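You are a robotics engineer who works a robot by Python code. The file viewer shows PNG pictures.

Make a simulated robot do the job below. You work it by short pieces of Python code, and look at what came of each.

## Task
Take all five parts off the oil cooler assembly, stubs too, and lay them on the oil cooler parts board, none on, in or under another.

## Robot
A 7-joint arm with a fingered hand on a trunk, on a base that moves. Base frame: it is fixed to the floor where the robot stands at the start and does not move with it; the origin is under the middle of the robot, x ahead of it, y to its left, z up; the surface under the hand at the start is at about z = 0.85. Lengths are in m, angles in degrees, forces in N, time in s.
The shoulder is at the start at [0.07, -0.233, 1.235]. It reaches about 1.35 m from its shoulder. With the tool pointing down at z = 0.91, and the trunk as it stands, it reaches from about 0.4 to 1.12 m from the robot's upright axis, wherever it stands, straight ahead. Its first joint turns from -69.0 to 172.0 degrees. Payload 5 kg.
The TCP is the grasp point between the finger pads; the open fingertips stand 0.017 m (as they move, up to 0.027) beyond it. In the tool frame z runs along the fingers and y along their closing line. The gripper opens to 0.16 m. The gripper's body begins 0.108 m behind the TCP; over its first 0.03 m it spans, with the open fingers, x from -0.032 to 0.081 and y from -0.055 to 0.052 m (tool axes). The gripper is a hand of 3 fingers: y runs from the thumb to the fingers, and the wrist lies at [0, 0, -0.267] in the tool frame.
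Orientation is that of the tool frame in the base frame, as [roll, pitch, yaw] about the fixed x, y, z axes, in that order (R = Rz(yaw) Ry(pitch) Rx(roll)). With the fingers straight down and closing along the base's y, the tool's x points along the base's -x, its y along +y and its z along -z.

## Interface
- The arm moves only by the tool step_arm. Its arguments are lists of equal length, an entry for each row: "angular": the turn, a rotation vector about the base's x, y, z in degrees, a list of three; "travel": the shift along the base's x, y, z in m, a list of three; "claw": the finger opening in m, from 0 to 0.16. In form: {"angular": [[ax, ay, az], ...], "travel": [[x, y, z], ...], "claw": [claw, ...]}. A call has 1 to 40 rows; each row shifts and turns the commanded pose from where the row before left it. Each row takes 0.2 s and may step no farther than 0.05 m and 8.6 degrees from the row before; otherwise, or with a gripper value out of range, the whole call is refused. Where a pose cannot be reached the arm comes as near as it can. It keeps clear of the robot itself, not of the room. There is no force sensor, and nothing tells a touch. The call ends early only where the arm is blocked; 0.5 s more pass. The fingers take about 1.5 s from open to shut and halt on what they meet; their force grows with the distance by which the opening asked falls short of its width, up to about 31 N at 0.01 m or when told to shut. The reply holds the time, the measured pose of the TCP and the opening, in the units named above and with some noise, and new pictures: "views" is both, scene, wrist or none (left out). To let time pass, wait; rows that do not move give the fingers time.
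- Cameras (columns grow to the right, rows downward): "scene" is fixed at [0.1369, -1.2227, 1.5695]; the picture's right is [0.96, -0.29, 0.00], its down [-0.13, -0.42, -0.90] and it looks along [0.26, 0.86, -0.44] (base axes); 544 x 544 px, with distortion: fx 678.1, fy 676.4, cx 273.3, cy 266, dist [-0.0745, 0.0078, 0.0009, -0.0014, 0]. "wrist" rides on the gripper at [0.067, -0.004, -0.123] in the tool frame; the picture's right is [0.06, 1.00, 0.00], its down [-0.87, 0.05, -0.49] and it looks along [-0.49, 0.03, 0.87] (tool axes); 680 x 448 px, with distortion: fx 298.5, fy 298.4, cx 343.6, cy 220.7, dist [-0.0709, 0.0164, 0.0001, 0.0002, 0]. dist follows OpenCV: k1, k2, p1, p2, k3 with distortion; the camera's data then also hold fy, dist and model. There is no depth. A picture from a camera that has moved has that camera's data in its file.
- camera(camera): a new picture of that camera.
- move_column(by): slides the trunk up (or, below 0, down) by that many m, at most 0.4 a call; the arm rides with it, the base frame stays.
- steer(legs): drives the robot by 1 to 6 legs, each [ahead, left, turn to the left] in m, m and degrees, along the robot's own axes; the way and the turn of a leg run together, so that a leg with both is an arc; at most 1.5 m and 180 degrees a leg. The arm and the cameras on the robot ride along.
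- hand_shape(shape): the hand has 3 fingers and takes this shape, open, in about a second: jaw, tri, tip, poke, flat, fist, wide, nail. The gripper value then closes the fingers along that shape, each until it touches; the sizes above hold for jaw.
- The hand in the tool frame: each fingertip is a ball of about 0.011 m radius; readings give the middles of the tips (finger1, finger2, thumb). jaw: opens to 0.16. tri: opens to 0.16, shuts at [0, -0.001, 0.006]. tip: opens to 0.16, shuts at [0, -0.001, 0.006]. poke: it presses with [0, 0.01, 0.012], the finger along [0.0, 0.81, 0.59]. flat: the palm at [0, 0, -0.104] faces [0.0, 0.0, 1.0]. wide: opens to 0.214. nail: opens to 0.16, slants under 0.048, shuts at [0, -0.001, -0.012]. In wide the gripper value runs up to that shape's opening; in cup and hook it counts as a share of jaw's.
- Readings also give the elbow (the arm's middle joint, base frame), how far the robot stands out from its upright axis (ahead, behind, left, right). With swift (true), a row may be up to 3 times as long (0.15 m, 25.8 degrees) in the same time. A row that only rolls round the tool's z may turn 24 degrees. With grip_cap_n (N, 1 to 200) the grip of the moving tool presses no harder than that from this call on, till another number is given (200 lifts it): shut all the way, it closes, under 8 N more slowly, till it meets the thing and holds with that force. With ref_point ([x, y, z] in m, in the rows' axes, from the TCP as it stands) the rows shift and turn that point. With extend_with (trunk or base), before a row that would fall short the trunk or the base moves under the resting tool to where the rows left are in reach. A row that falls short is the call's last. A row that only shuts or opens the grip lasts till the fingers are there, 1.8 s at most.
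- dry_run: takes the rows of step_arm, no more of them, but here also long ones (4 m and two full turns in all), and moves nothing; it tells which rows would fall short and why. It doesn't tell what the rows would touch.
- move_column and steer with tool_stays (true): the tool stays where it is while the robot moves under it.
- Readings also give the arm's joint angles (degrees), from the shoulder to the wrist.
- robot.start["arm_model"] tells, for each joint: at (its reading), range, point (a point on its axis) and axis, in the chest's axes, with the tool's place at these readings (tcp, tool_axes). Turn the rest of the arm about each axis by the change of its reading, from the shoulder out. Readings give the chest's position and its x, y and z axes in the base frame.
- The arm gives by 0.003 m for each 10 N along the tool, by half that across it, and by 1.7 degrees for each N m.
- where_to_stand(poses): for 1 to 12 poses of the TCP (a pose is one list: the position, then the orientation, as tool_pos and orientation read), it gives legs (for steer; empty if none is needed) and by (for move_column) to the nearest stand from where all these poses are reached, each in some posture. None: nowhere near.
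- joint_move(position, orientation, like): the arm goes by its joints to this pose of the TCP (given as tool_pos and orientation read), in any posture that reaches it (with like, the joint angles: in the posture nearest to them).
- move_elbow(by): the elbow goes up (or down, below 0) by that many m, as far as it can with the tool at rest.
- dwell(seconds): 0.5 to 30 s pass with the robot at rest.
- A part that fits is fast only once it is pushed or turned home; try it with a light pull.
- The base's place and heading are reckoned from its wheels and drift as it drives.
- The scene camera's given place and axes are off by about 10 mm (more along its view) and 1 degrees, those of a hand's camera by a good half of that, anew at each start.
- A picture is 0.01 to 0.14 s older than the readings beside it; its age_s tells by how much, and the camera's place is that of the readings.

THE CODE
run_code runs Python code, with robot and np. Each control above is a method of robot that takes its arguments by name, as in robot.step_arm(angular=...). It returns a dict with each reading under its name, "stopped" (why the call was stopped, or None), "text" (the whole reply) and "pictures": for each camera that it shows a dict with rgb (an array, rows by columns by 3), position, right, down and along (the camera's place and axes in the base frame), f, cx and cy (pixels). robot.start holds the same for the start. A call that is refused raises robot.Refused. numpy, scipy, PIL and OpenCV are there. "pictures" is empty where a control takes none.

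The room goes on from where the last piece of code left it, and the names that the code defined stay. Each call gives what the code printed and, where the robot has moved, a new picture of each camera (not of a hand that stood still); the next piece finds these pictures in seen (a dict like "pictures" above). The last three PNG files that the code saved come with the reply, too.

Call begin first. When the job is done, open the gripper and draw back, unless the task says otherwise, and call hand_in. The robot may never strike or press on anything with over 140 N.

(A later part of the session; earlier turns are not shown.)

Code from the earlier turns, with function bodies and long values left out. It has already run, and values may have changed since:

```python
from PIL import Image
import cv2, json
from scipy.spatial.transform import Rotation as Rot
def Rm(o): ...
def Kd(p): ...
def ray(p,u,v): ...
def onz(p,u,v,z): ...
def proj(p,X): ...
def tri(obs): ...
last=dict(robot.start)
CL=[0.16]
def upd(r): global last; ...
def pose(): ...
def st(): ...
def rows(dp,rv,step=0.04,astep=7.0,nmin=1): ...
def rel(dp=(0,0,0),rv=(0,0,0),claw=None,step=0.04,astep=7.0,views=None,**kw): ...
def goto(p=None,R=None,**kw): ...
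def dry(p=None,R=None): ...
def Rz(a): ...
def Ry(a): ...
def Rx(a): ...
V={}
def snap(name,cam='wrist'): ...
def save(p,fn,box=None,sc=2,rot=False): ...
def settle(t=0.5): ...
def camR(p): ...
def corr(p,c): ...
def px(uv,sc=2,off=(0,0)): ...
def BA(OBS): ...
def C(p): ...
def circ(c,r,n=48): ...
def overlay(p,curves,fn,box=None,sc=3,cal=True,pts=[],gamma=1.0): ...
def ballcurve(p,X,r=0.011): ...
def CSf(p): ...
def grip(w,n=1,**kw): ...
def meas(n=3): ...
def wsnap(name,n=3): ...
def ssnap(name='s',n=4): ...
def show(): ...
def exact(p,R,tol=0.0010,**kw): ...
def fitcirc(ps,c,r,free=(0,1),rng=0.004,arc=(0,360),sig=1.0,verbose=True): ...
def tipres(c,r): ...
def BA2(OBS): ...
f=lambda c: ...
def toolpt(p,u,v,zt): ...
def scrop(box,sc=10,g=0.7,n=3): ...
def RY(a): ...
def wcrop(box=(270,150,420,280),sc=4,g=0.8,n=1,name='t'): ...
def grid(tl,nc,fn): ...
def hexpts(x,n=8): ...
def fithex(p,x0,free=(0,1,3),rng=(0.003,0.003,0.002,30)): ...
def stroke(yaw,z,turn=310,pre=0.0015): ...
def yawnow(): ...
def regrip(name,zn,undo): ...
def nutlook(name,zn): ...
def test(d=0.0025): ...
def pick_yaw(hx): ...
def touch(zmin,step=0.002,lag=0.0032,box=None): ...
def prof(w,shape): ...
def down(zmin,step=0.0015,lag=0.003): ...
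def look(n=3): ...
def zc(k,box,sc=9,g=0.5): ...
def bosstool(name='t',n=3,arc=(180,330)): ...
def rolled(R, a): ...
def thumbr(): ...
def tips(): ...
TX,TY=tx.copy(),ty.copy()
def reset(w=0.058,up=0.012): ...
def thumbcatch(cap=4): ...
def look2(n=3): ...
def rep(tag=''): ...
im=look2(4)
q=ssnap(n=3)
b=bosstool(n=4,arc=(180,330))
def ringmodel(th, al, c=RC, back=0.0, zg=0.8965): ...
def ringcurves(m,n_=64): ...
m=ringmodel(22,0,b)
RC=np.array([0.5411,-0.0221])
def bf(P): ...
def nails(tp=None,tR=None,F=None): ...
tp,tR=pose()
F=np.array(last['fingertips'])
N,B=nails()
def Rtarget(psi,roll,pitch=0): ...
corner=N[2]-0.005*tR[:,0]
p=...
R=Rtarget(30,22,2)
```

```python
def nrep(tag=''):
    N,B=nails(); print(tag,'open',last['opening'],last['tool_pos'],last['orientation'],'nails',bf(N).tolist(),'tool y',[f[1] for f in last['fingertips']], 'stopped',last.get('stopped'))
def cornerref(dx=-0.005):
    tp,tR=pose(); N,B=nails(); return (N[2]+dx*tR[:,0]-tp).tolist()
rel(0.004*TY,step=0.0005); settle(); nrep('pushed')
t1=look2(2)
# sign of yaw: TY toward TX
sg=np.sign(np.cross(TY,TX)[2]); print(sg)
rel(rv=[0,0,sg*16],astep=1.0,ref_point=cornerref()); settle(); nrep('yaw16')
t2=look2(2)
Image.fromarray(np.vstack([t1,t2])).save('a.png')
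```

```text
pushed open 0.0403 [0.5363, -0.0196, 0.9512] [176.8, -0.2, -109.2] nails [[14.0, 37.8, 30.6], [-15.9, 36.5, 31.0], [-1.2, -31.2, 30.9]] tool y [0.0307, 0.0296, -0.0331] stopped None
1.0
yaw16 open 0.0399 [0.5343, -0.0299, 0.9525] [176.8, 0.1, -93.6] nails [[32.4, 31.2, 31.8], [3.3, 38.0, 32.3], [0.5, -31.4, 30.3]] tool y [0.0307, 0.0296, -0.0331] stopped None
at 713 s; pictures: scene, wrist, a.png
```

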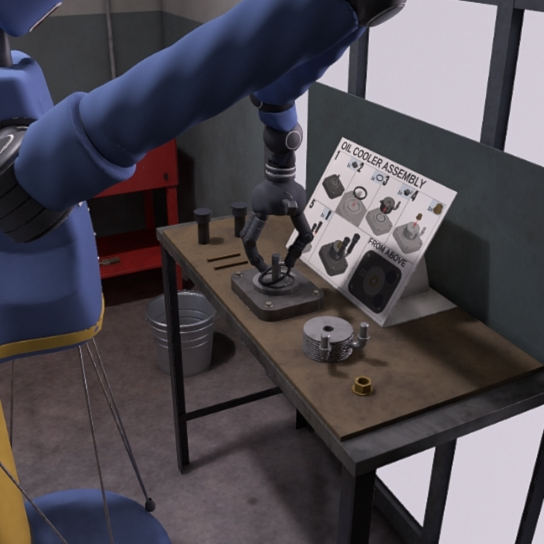

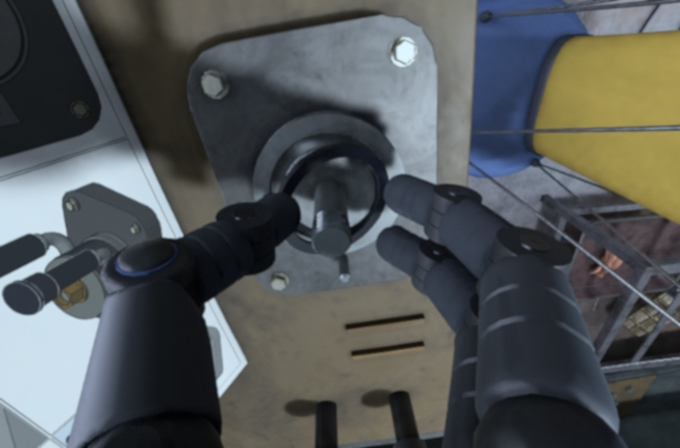

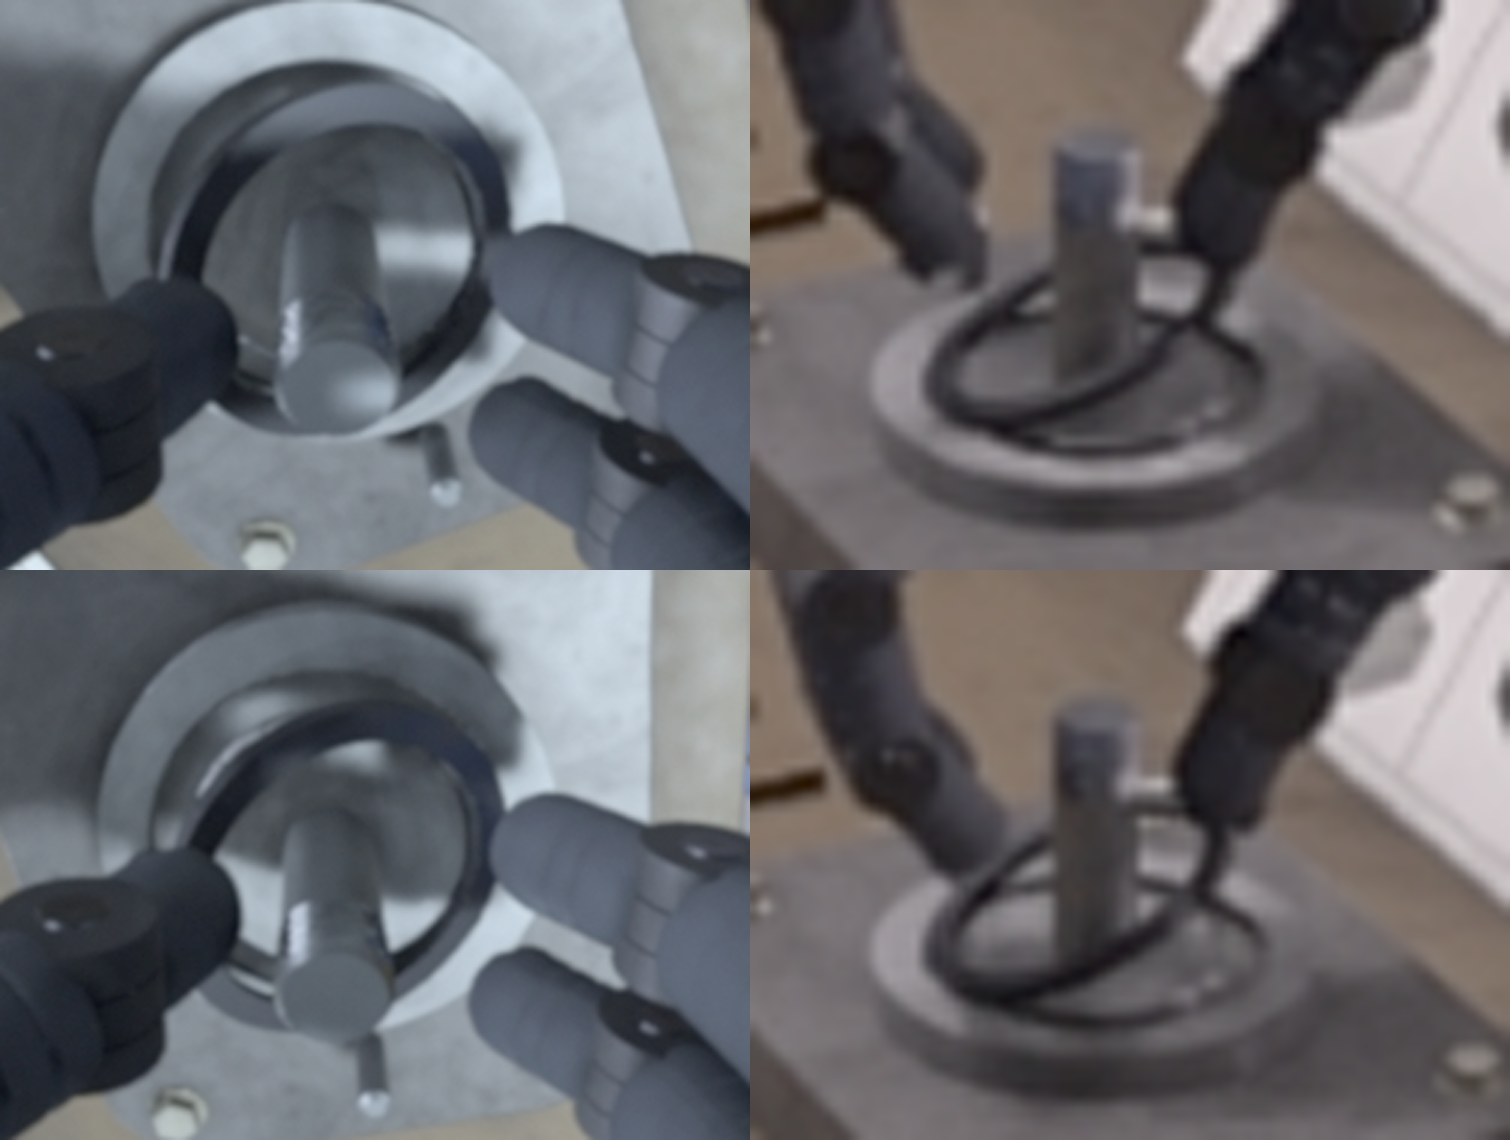

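```python
rel(rv=[0,0,sg*15],astep=1.0,ref_point=cornerref()); settle(); nrep('yaw31')
t1=look2(2)
for i in range(2):
    rel(0.002*TY+[0,0,-0.001],step=0.0005); settle(); nrep('pushed')
t2=look2(2)
Image.fromarray(np.vstack([t1,t2])).save('a.png')
```

```text
yaw31 open 0.0391 [0.5379, -0.0398, 0.9521] [176.9, -0.2, -78.9] nails [[46.9, 17.8, 31.5], [20.4, 31.8, 31.8], [0.7, -34.1, 30.9]] tool y [0.0307, 0.0296, -0.0322] stopped None
pushed open 0.0408 [0.535, -0.0389, 0.9502] [177.0, -0.3, -79.0] nails [[46.9, 20.8, 29.5], [20.5, 34.8, 29.8], [-0.2, -32.4, 28.8]] tool y [0.0307, 0.0296, -0.0339] stopped None
pushed open 0.0395 [0.5353, -0.0373, 0.9505] [177.3, -0.4, -79.3] nails [[45.2, 21.1, 29.7], [18.7, 34.9, 29.9], [-1.8, -31.2, 30.0]] tool y [0.0307, 0.0296, -0.0329] stopped None
at 721 s; pictures: scene, wrist, a.png
```

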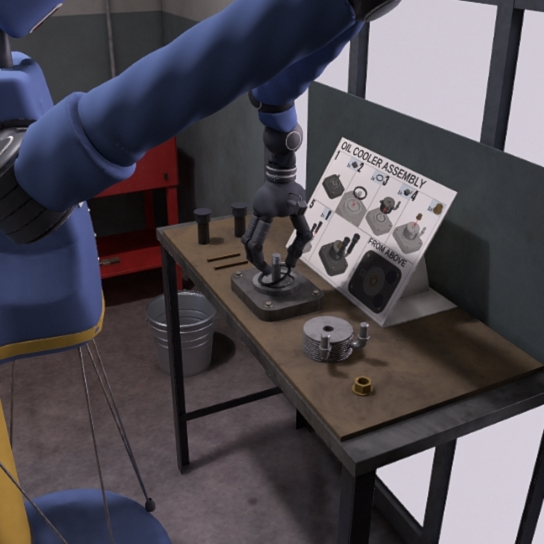

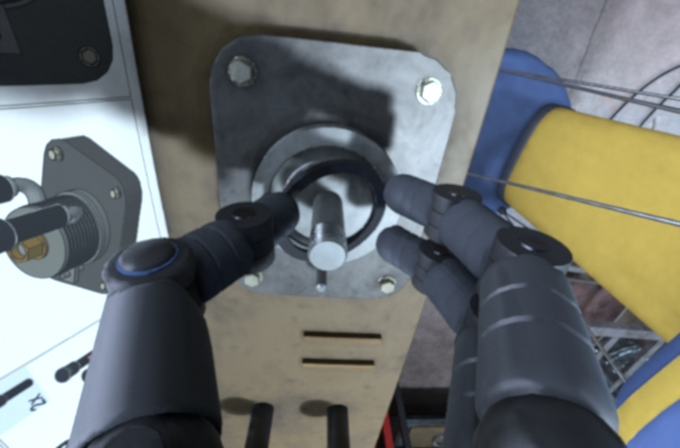

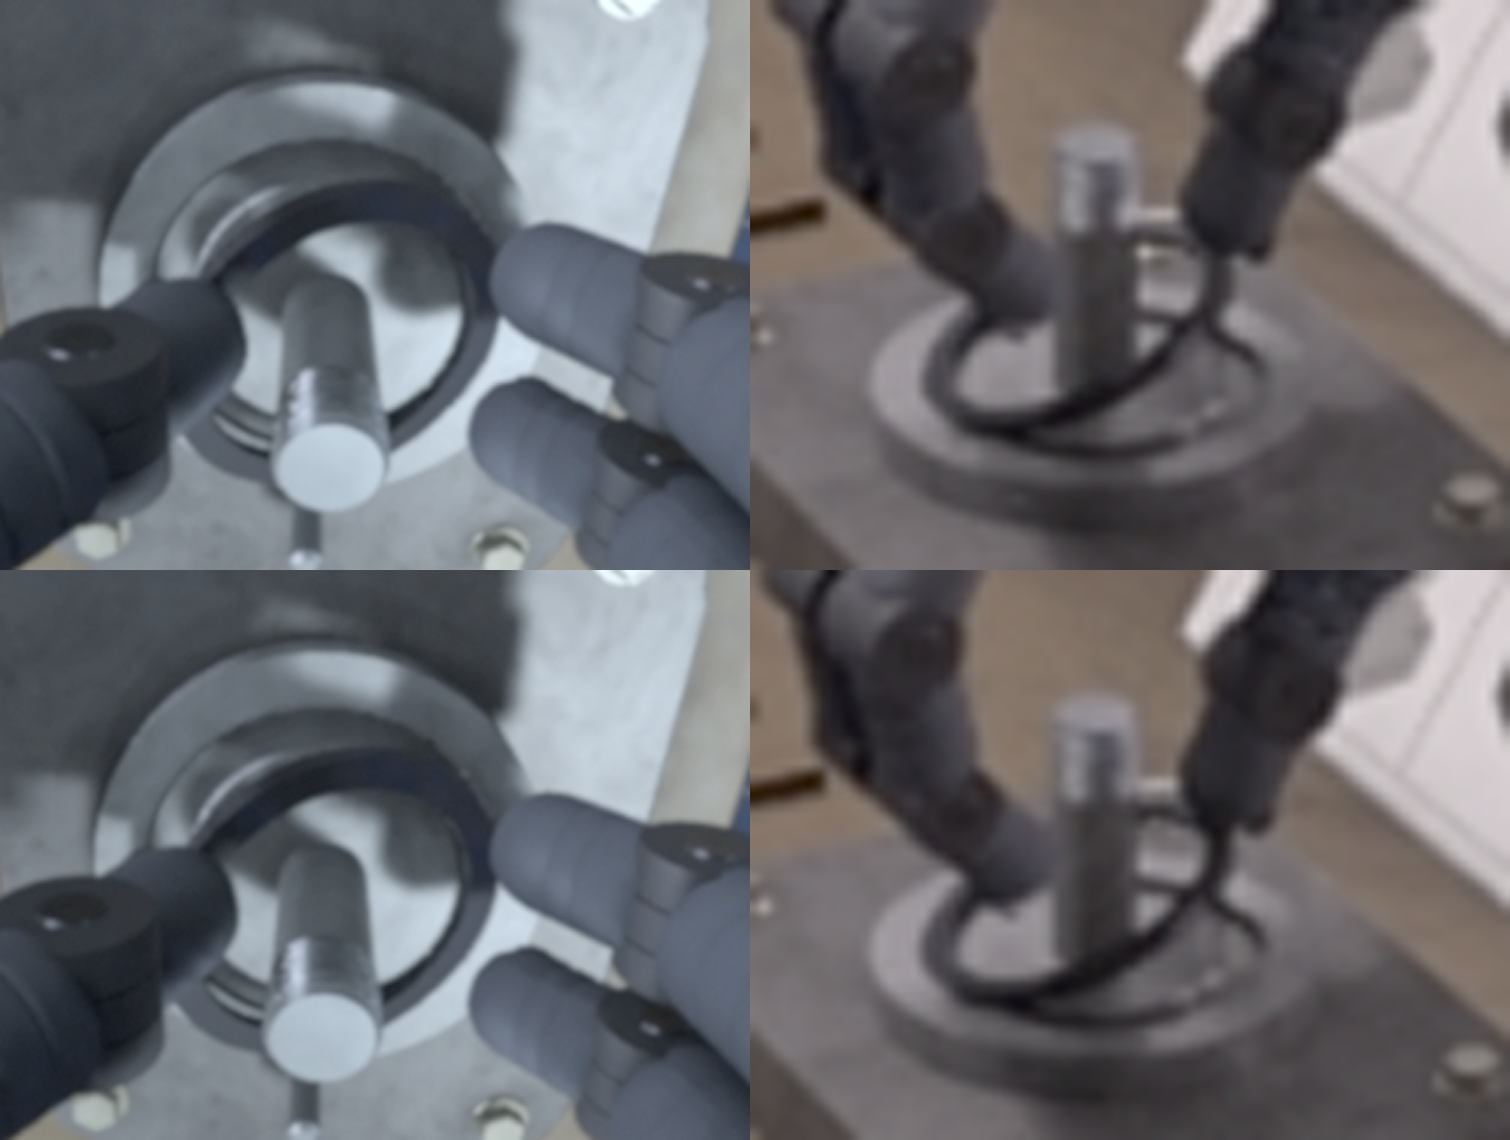

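```python
tp,tR=pose(); yh=tR[:,1].copy(); yh[2]=0; yh/=np.linalg.norm(yh)
for i in range(4):
    rel(0.0015*yh+[0,0,-0.0003],step=0.0005); settle(); nrep('pushed')
    if last['fingertips'][2][1]<-0.0365: break
b=bosstool(n=3,arc=(170,330))
t2=look2(2)
Image.fromarray(t2).save('a.png')
```

```text
pushed open 0.0397 [0.5353, -0.0382, 0.9517] [177.6, -0.3, -79.2] nails [[46.0, 20.7, 30.7], [19.5, 34.6, 31.0], [-1.1, -31.5, 31.3]] tool y [0.0307, 0.0296, -0.0329] stopped None
pushed open 0.0397 [0.5333, -0.0382, 0.9523] [177.4, -0.2, -79.1] nails [[46.7, 22.6, 31.4], [20.2, 36.5, 31.7], [-0.2, -29.1, 31.6]] tool y [0.0307, 0.0296, -0.0324] stopped None
pushed open 0.0383 [0.5321, -0.0377, 0.9501] [177.5, -0.2, -79.3] nails [[46.5, 24.0, 29.1], [20.0, 37.8, 29.5], [-0.2, -27.9, 29.5]] tool y [0.0307, 0.0296, -0.0324] stopped None
pushed open 0.0391 [0.5299, -0.0374, 0.9498] [177.5, -0.1, -79.3] nails [[46.9, 26.2, 28.8], [20.4, 40.0, 29.2], [1.1, -25.1, 29.4]] tool y [0.0307, 0.0296, -0.0314] stopped None
boss [ 0.5429 -0.0192  0.9005] in tool [-0.0156 -0.0183  0.0485]
at 727 s; pictures: scene, wrist, a.png
```

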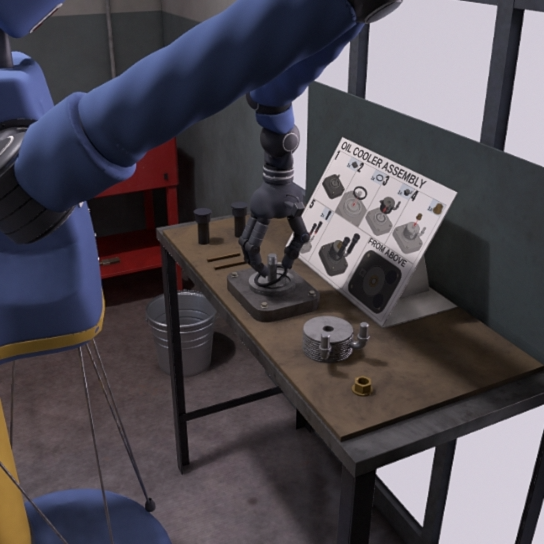

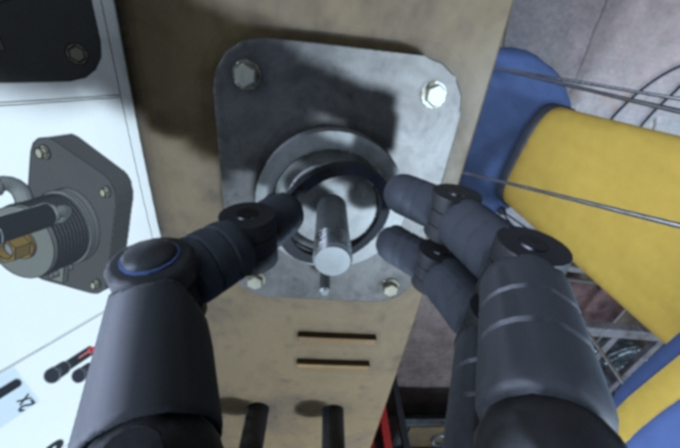

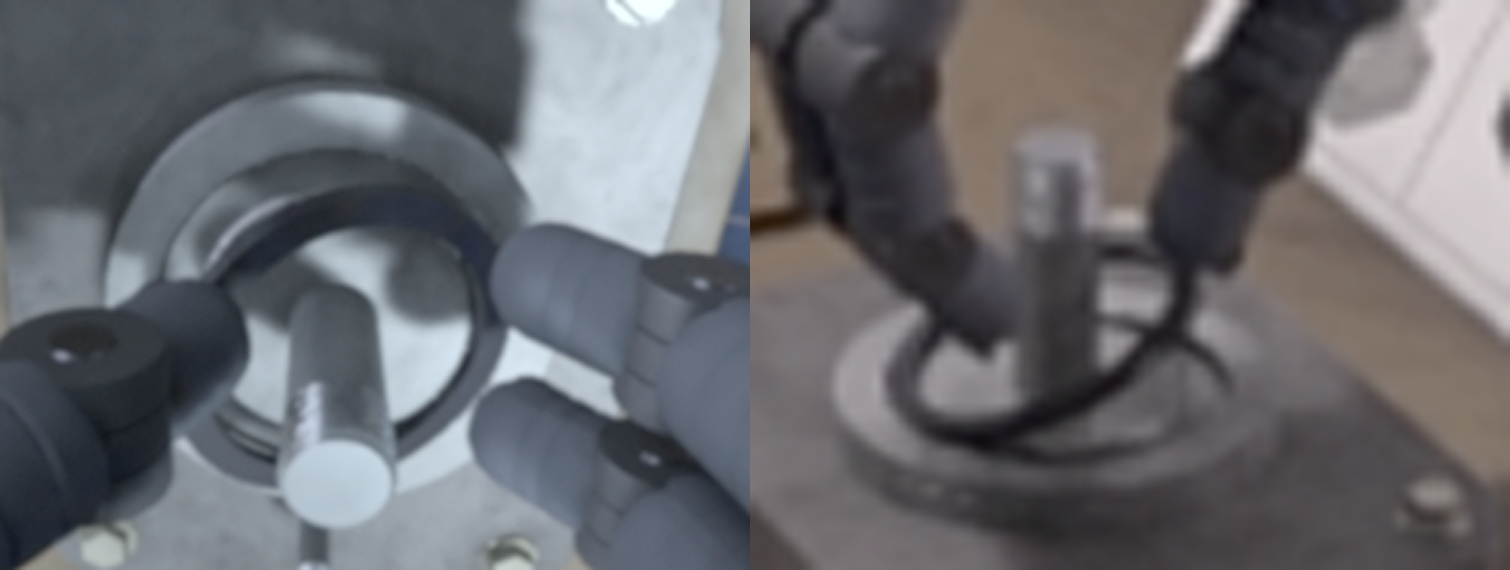

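```python
p=wsnap('t',4)
b=fitcirc(p,[0.533,-0.021,0.9005],0.0506,free=(0,1),rng=0.004,arc=(170,330))
overlay(p,ringcurves(ringmodel(24,0,b))+[circ(b[:3],0.0506),circ(b[:3],0.039)],'a.png',box=(240,110,430,290),sc=6,gamma=0.6)
RC=b[:2].copy(); nrep()
```

```text
circle [ 0.5325 -0.0202  0.9005  0.0506] 0.423
 open 0.0391 [0.5299, -0.0374, 0.9498] [177.5, -0.1, -79.3] nails [[46.0, 17.4, 28.8], [19.4, 31.3, 29.2], [0.2, -33.8, 29.4]] tool y [0.0307, 0.0296, -0.0314] stopped None
at 727 s; pictures: a.png
```

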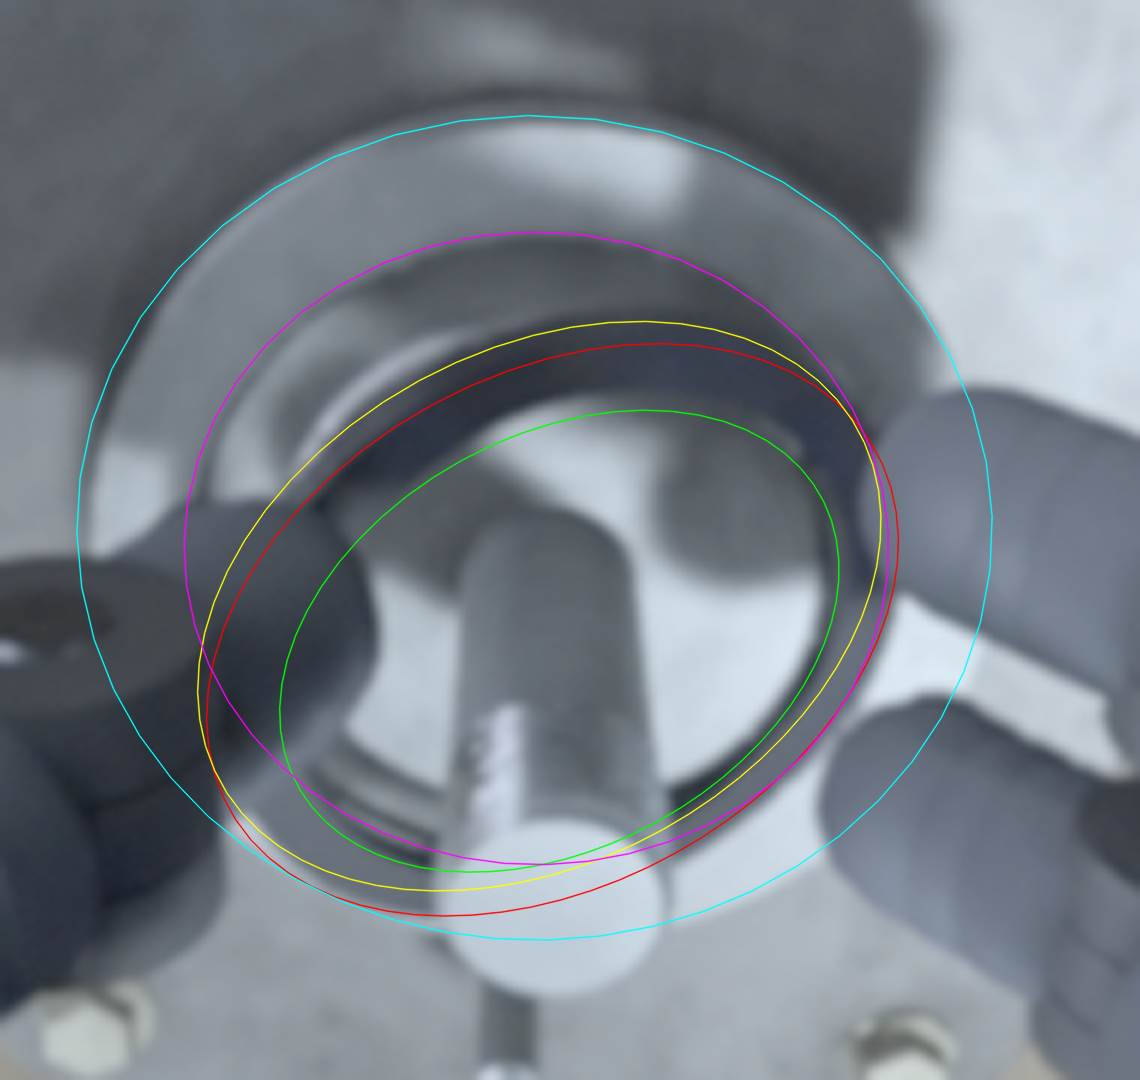

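```python
def boss(n=3,arc=(170,330)):
    global RC
    p=wsnap('t',n); b=fitcirc(p,[*RC,0.9005],0.0506,free=(0,1),rng=0.004,arc=arc,verbose=False); RC=b[:2].copy(); print('boss',RC); return b
grip(0.040,grip_cap_n=2); settle(); nrep('cap2'); boss()
for i in range(2):
    rel(0.0012*yh,step=0.0004); settle(); boss(); nrep('pushed')
t2=look2(2)
Image.fromarray(t2).save('a.png')
```

```text
cap2 open 0.0396 [0.5297, -0.0392, 0.9489] [177.4, -0.3, -79.1] nails [[47.9, 16.9, 28.0], [21.4, 30.9, 28.3], [1.4, -34.0, 28.6]] tool y [0.0307, 0.0296, -0.0315] stopped None
boss [ 0.5324 -0.0201]
boss [ 0.5328 -0.0212]
pushed open 0.0391 [0.5274, -0.0393, 0.9502] [177.4, -0.4, -79.1] nails [[47.9, 19.7, 29.3], [21.4, 33.6, 29.6], [0.6, -33.0, 28.8]] tool y [0.0307, 0.0296, -0.0334] stopped None
boss [ 0.5326 -0.021 ]
pushed open 0.0397 [0.5274, -0.0383, 0.9508] [177.4, -0.3, -79.2] nails [[46.9, 19.8, 29.9], [20.4, 33.7, 30.2], [-0.2, -32.9, 29.4]] tool y [0.0307, 0.0296, -0.0334] stopped None
at 731 s; pictures: scene, wrist, a.png
```

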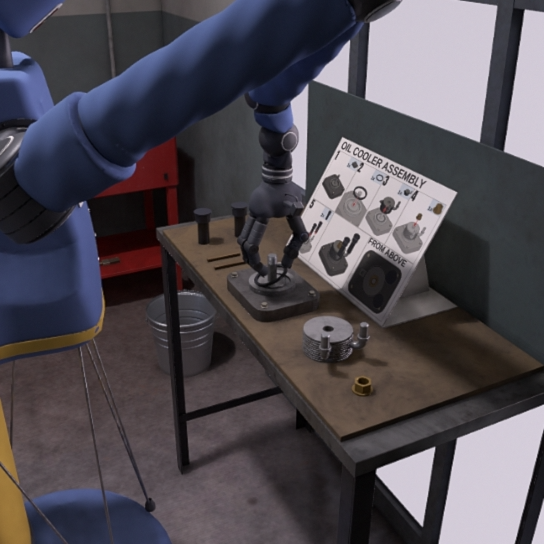

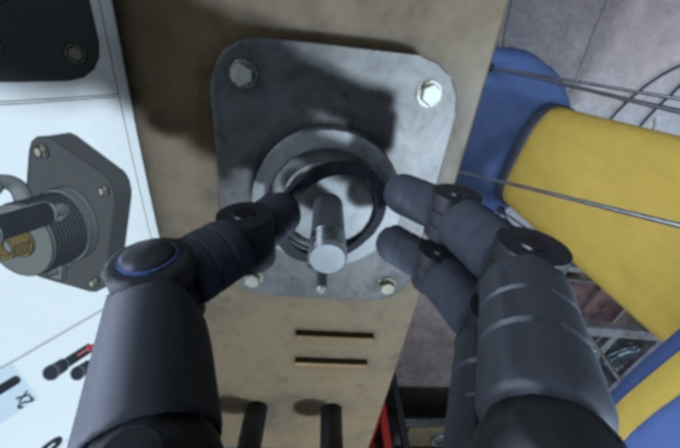

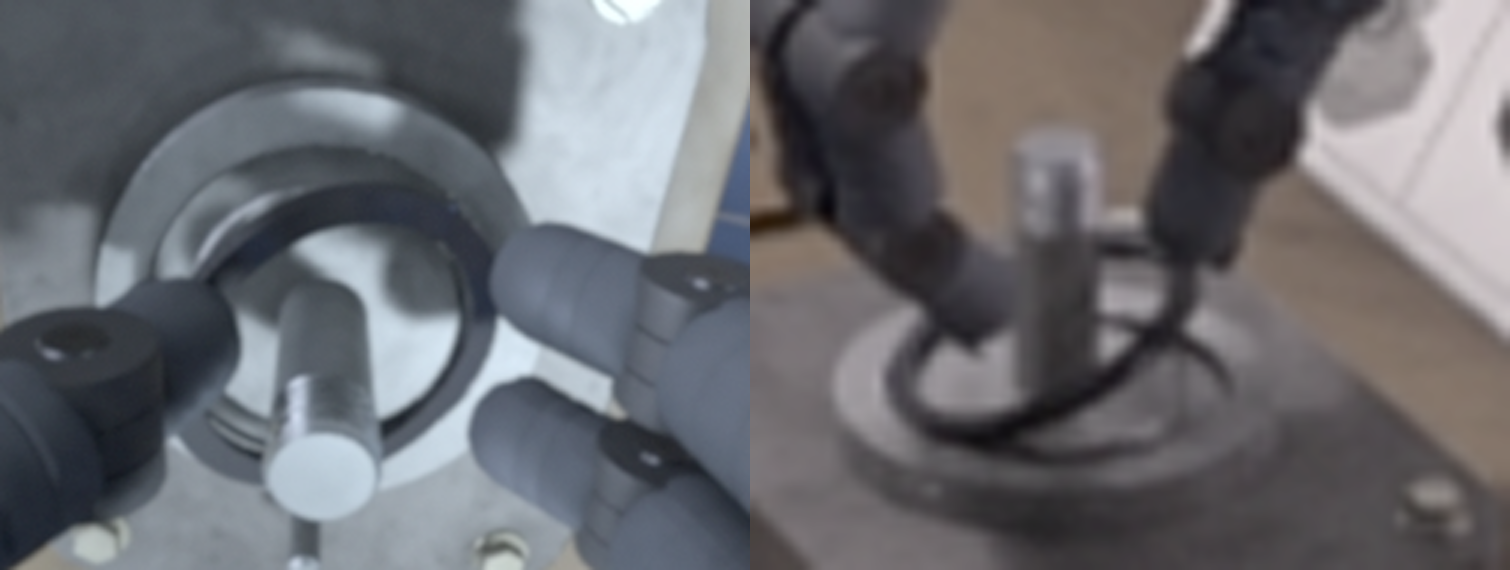

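```python
RC0=RC.copy()
for i in range(6):
    rel(0.0012*yh,step=0.0004); settle(); boss(2); nrep('pushed')
    if last['fingertips'][2][1]<-0.0385 or np.linalg.norm(RC-RC0)>0.002: break
t2=look2(2)
Image.fromarray(t2).save('a.png')
```

```text
boss [ 0.5311 -0.0211]
pushed open 0.0396 [0.5268, -0.0389, 0.9514] [177.6, -0.2, -79.2] nails [[47.1, 18.8, 30.4], [20.6, 32.7, 30.7], [-0.1, -33.9, 30.1]] tool y [0.0307, 0.0296, -0.0334] stopped None
boss [ 0.5269 -0.0224]
pushed open 0.0384 [0.525, -0.0389, 0.95] [177.4, -0.2, -79.1] nails [[45.1, 16.8, 29.1], [18.7, 30.8, 29.4], [-0.9, -34.1, 29.3]] tool y [0.0307, 0.0296, -0.0313] stopped None
at 734 s; pictures: scene, wrist, a.png
```

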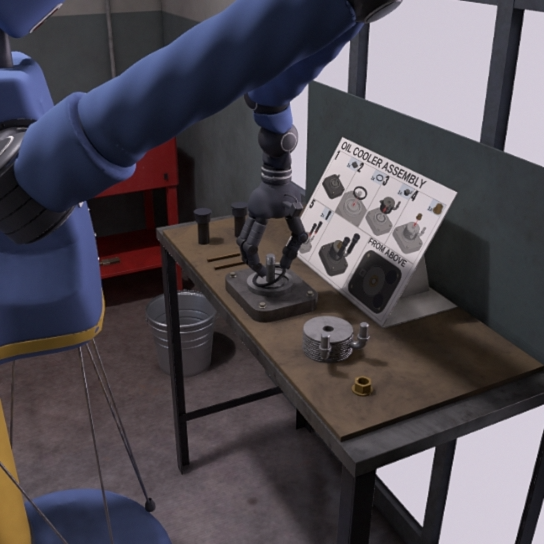

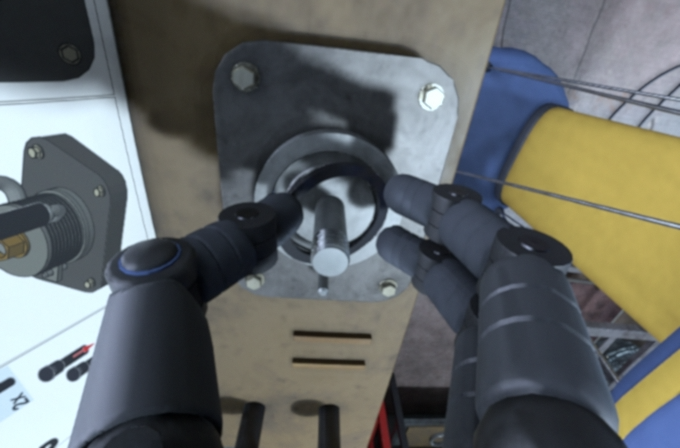

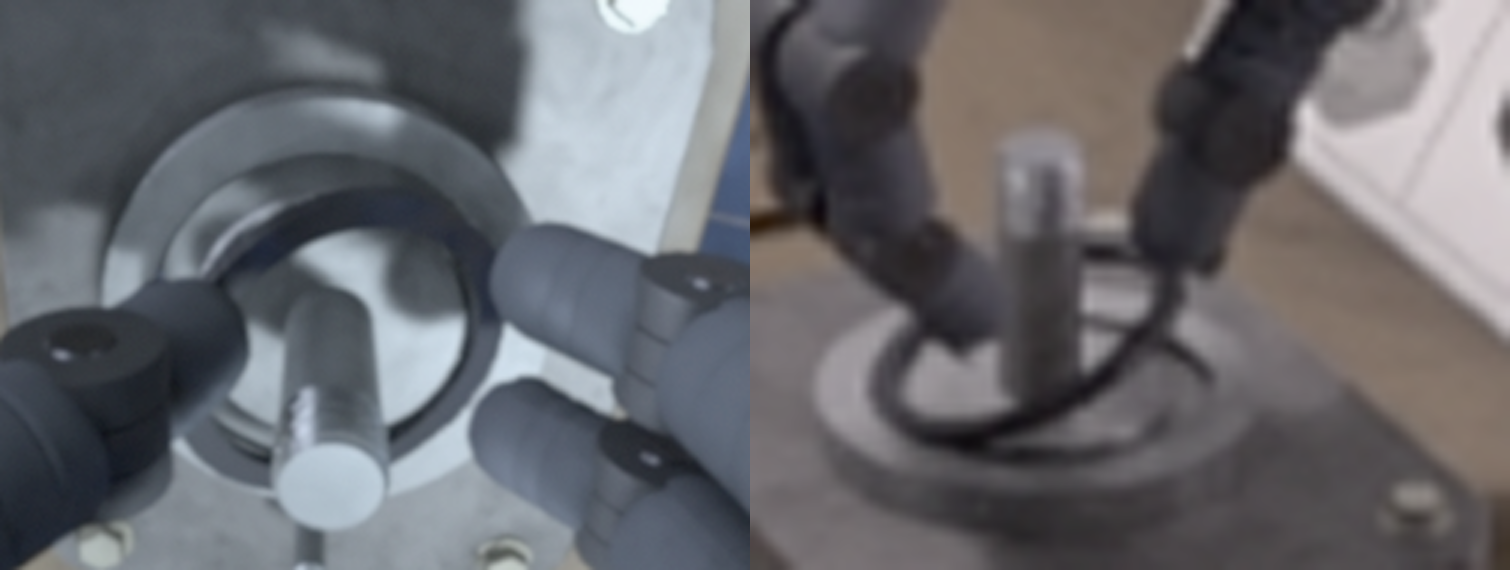

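```python
def thy(): return last['fingertips'][2][1]
def preload(amount=0.0016,nmax=6):
    free=-0.0313-(CL[0]-0.040)/2
    for i in range(nmax):
        if thy()<=free-amount: return True
        rel(0.0006*yh,step=0.0003); nrep('  push')
    return thy()<=free-amount
grip(0.040,grip_cap_n=4)
ok=preload(); boss(2); print(ok)
if ok:
    grip(0.0432); settle(); nrep('opened'); boss(2)
t2=look2(2)
Image.fromarray(t2).save('a.png')
```

```text
push open 0.0395 [0.5255, -0.0398, 0.9495] [177.5, -0.2, -79.2] nails [[45.8, 16.1, 28.5], [19.3, 30.0, 28.9], [-1.1, -35.4, 28.7]] tool y [0.0307, 0.0296, -0.0322] stopped None
  push open 0.0395 [0.523, -0.0395, 0.9505] [177.5, -0.2, -79.2] nails [[46.3, 18.6, 29.5], [19.8, 32.4, 29.9], [-0.6, -32.9, 29.7]] tool y [0.0307, 0.0296, -0.0322] stopped None
  push open 0.0398 [0.5225, -0.0395, 0.9504] [177.6, -0.2, -79.2] nails [[46.4, 19.0, 29.4], [19.9, 32.9, 29.7], [-1.2, -33.3, 29.6]] tool y [0.0307, 0.0296, -0.0333] stopped None
boss [ 0.5284 -0.0218]
True
opened open 0.0427 [0.5218, -0.041, 0.9497] [177.3, -0.3, -79.1] nails [[50.2, 21.6, 29.8], [23.6, 36.6, 30.2], [2.0, -32.5, 28.1]] tool y [0.0322, 0.032, -0.0337] stopped None
boss [ 0.5283 -0.0205]
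at 737 s; pictures: scene, wrist, a.png
```

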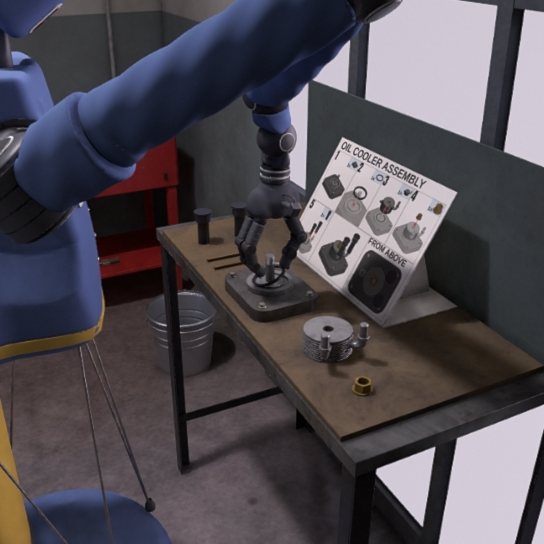

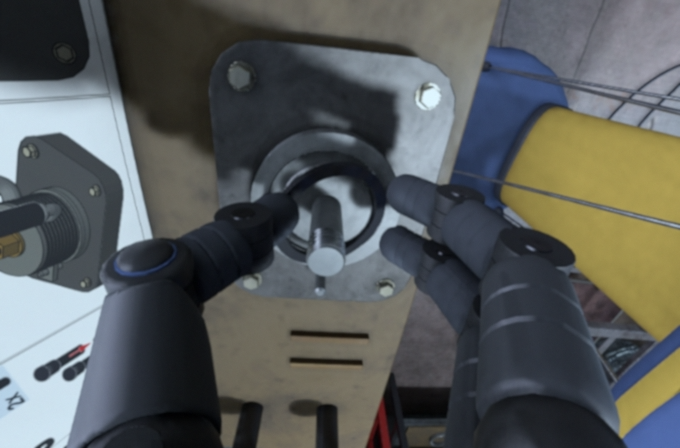

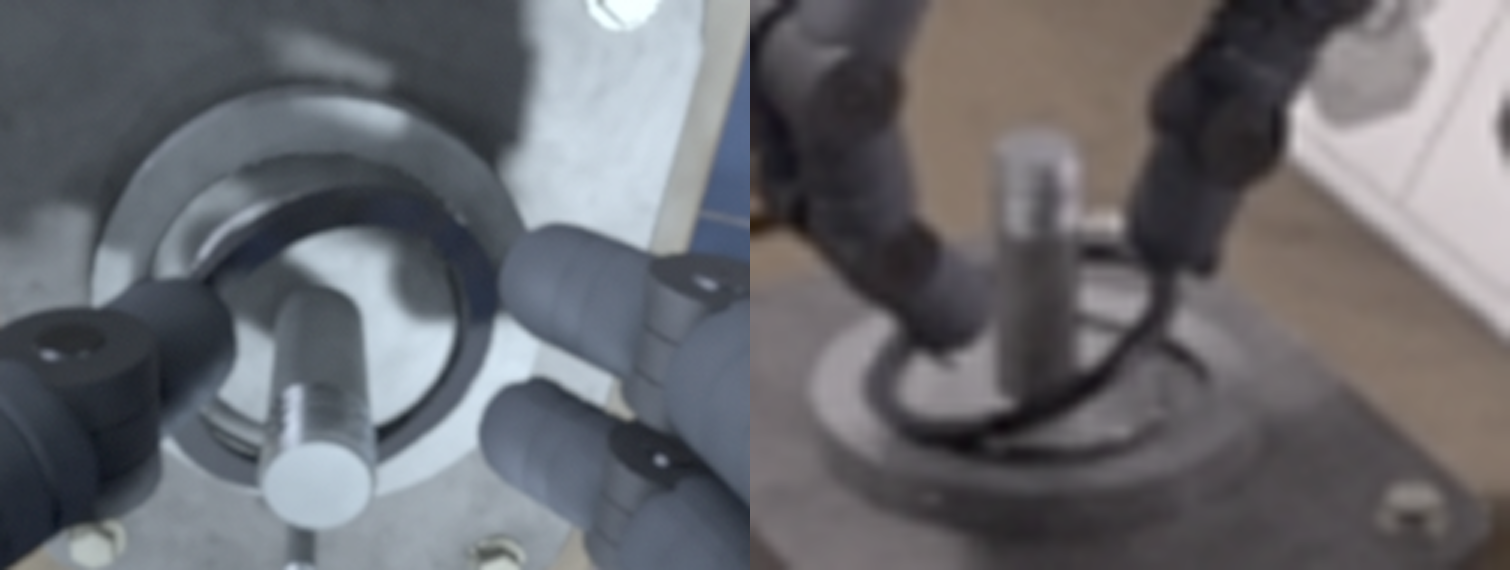

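```python
ok=preload(); boss(2); print(ok)
if ok:
    grip(0.0464); settle(); nrep('opened'); boss(2)
t2=look2(2)
Image.fromarray(t2).save('a.png')
```

```text
push open 0.0431 [0.5225, -0.0409, 0.9493] [177.3, -0.3, -79.0] nails [[51.2, 20.4, 29.4], [24.6, 35.5, 29.8], [2.9, -33.6, 27.7]] tool y [0.0322, 0.032, -0.0337] stopped None
  push open 0.0432 [0.5222, -0.0408, 0.9495] [177.4, -0.3, -79.1] nails [[51.1, 20.8, 29.6], [24.6, 35.8, 29.9], [2.9, -33.3, 28.0]] tool y [0.0322, 0.032, -0.0337] stopped None
  push open 0.0426 [0.5205, -0.0419, 0.9496] [177.4, -0.3, -79.1] nails [[52.7, 22.0, 29.7], [26.1, 37.0, 30.0], [3.1, -34.0, 28.8]] tool y [0.0322, 0.032, -0.036] stopped None
boss [ 0.5269 -0.0213]
True
opened open 0.0446 [0.5205, -0.0419, 0.9495] [177.4, -0.3, -79.1] nails [[52.0, 21.7, 28.5], [27.5, 37.0, 28.9], [1.9, -35.0, 28.7]] tool y [0.0331, 0.0341, -0.036] stopped None
boss [ 0.5267 -0.0215]
at 741 s; pictures: scene, wrist, a.png
```

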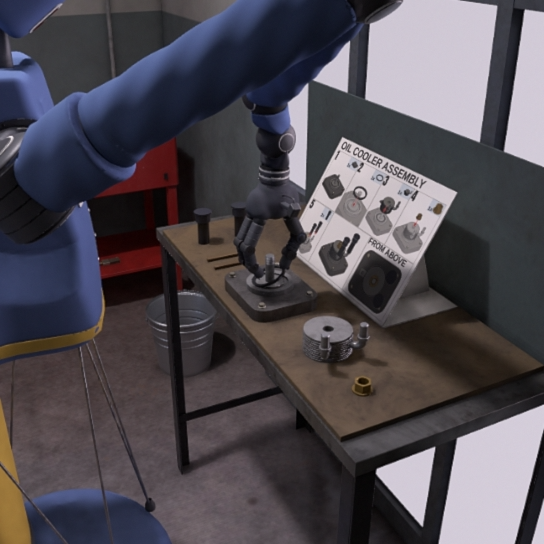

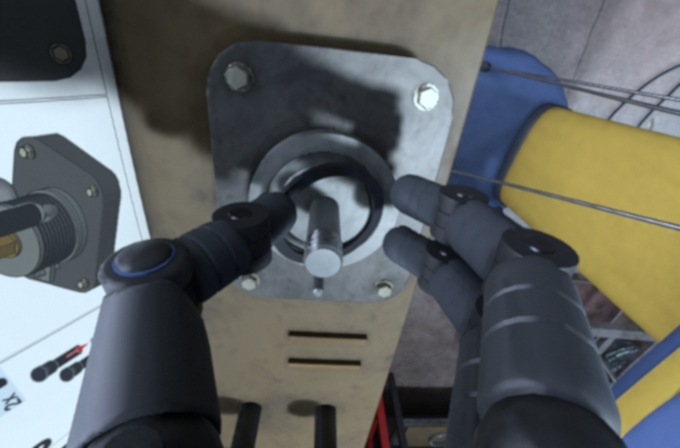

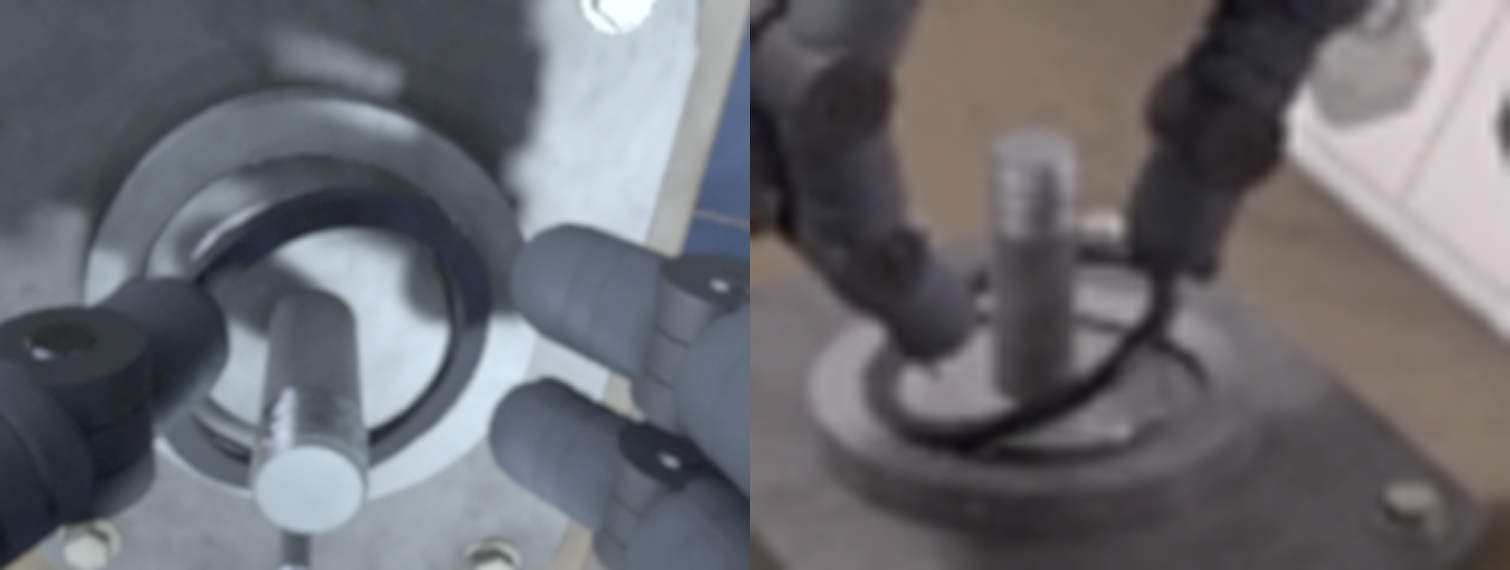

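```python
def landing(psi,pitch=2):
    tp,tR=pose(); F=np.array(last['fingertips']); N,B=nails()
    corner=N[2]-0.006*tR[:,0]
    for roll in np.arange(0,35,0.25):
        R=Rtarget(psi,roll,pitch); p=corner-R@(F[2]+[-0.006,-0.0045,0.0135])
        N2,B2=nails(p,R,F)
        if N2[1,2]<0.9005: break
    e=[N2[1]-0.0065*R[:,0],N2[1]+0.0065*R[:,0],N2[0]-0.0065*R[:,0]]; E=bf(np.array(e))
    print(psi,'roll',roll,'p',p,'corner',bf(corner),'r',np.hypot(E[:,0],E[:,1]).round(1),'phi',np.degrees(np.arctan2(E[:,0],E[:,1])).round(0),'thumb-pipe',np.hypot(*bf(B2)[2,:2]).round(1))
    return p,R,roll
for psi in (26,28,30,32): p_,R_,roll=landing(psi)
def turnto(R,astep=1.0,dx=-0.006):
    tp,tR=pose(); rv=Rot.from_matrix(R@tR.T).as_rotvec(degrees=True)
    rel(rv=rv,astep=astep,ref_point=cornerref(dx)); settle()
turnto(Rtarget(30,6,1)); nrep('roll6'); t1=look2(2)
turnto(Rtarget(30,14,2)); nrep('roll14'); boss(2); t2=look2(2)
landing(30)
Image.fromarray(np.vstack([t1,t2])).save('a.png')
```

```text
26 roll 20.0 p [ 0.5148 -0.0393  0.9329] corner [[ -3.5 -32.2  28.7]] r [39.  40.2 46. ] phi [21. 40. 60.] thumb-pipe 27.1
28 roll 20.0 p [ 0.5152 -0.0409  0.9329] corner [[ -3.5 -32.2  28.7]] r [39.4 40.9 46.9] phi [25. 43. 63.] thumb-pipe 27.5
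30 roll 20.0 p [ 0.5157 -0.0424  0.9329] corner [[ -3.5 -32.2  28.7]] r [39.7 41.7 47.9] phi [28. 47. 66.] thumb-pipe 27.8
32 roll 20.0 p [ 0.5162 -0.0438  0.9329] corner [[ -3.5 -32.2  28.7]] r [40.2 42.4 48.9] phi [32. 50. 68.] thumb-pipe 28.1
roll6 open 0.0459 [0.5182, -0.0426, 0.9417] [-174.2, -0.6, -78.8] nails [[51.8, 20.4, 16.0], [27.3, 35.8, 16.1], [1.5, -35.4, 27.4]] tool y [0.0331, 0.0341, -0.0362] stopped None
roll14 open 0.0457 [0.5165, -0.0416, 0.9358] [-166.4, -1.9, -79.7] nails [[49.9, 19.2, 6.4], [25.2, 34.2, 5.7], [1.1, -35.1, 27.4]] tool y [0.0331, 0.0341, -0.0362] stopped None
boss [ 0.5268 -0.0205]
30 roll 18.25 p [ 0.516  -0.0419  0.9322] corner [[ -3.2 -32.5  27.2]] r [40.5 42.6 48.9] phi [29. 47. 66.] thumb-pipe 28.4
at 746 s; pictures: scene, wrist, a.png
```

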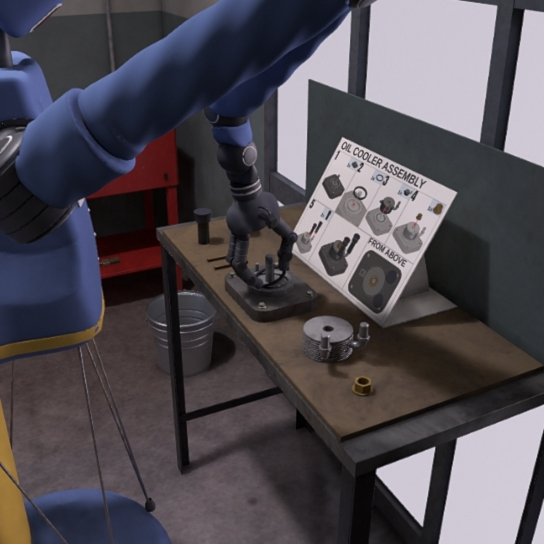

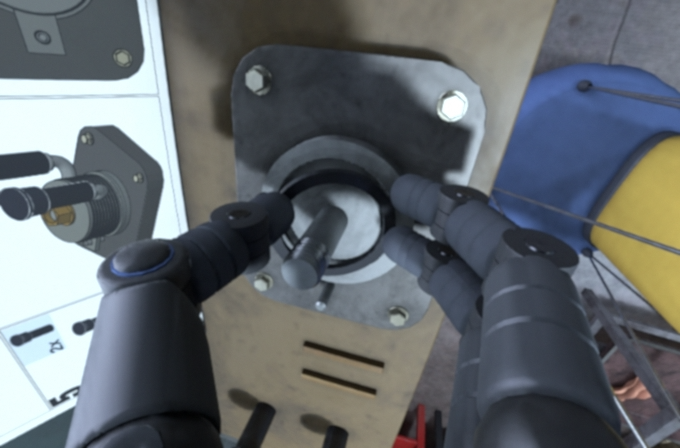

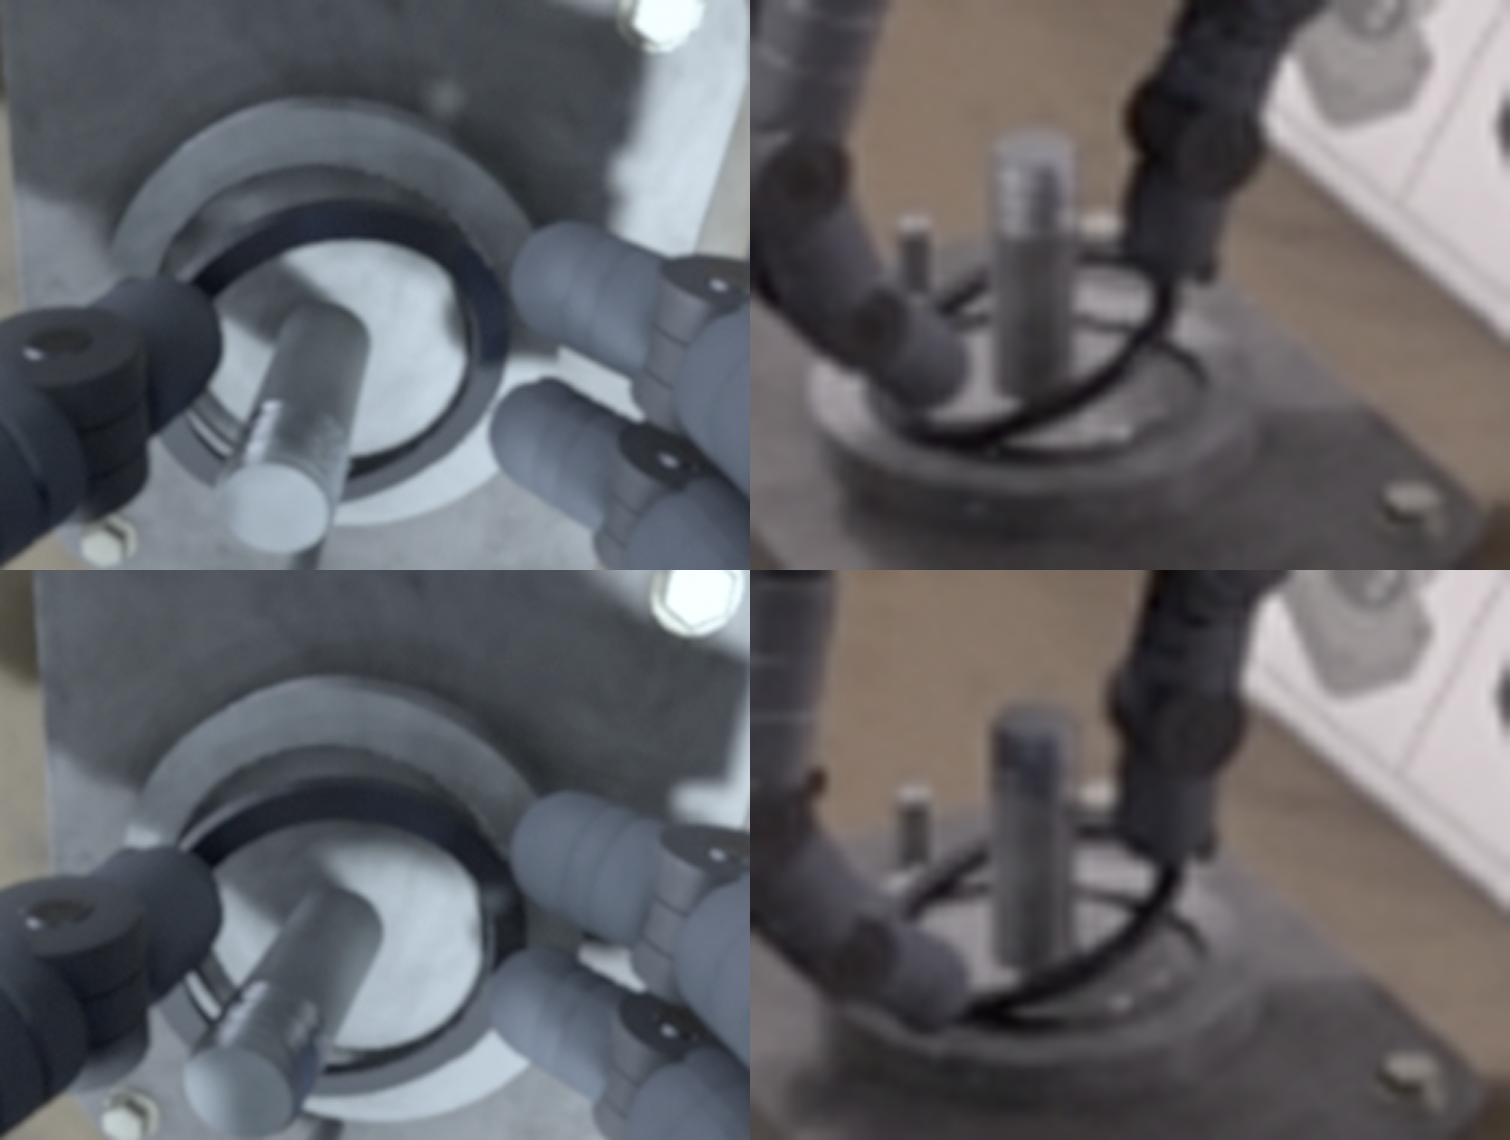

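```python
tp,tR=pose(); ax=-tR[:,0] if (Rot.from_rotvec(-tR[:,0],degrees=True).as_matrix()@tR)[2,1]<tR[2,1] else tR[:,0]
T=[]
for a in (2.0,1.5,1.0):
    rel(rv=a*ax,astep=0.5,ref_point=cornerref(-0.006)); settle(); nrep('roll+'); print(last['fingertips'])
boss(2)
T.append(look2(3))
Image.fromarray(np.vstack(T)).save('a.png')
```

```text
roll+ open 0.0458 [0.5176, -0.0401, 0.9339] [-164.2, -2.2, -80.0] nails [[48.6, 17.4, 3.6], [23.9, 32.4, 2.7], [0.3, -36.3, 27.2]] tool y [0.0331, 0.0341, -0.0362] stopped None
[[0.0152, 0.0331, 0.0081], [-0.0137, 0.0341, 0.0076], [-0.0001, -0.0362, 0.0045]]
roll+ open 0.046 [0.517, -0.0417, 0.9342] [-162.7, -2.2, -79.8] nails [[50.0, 16.6, 3.2], [25.3, 31.7, 2.3], [2.3, -36.0, 28.2]] tool y [0.0331, 0.0341, -0.0356] stopped None
[[0.0152, 0.0331, 0.0081], [-0.0137, 0.0341, 0.0076], [0.0002, -0.0356, 0.0048]]
roll+ open 0.043 [0.5137, -0.039, 0.9306] [-162.3, -2.1, -79.3] nails [[48.5, 20.2, -0.6], [23.3, 36.7, 0.3], [3.5, -27.0, 23.6]] tool y [0.0331, 0.0342, -0.0298] stopped None
[[0.0152, 0.0331, 0.0081], [-0.0148, 0.0342, 0.0057], [0.0004, -0.0298, 0.0043]]
boss [ 0.5164 -0.0171]
at 751 s; pictures: scene, wrist, a.png
```

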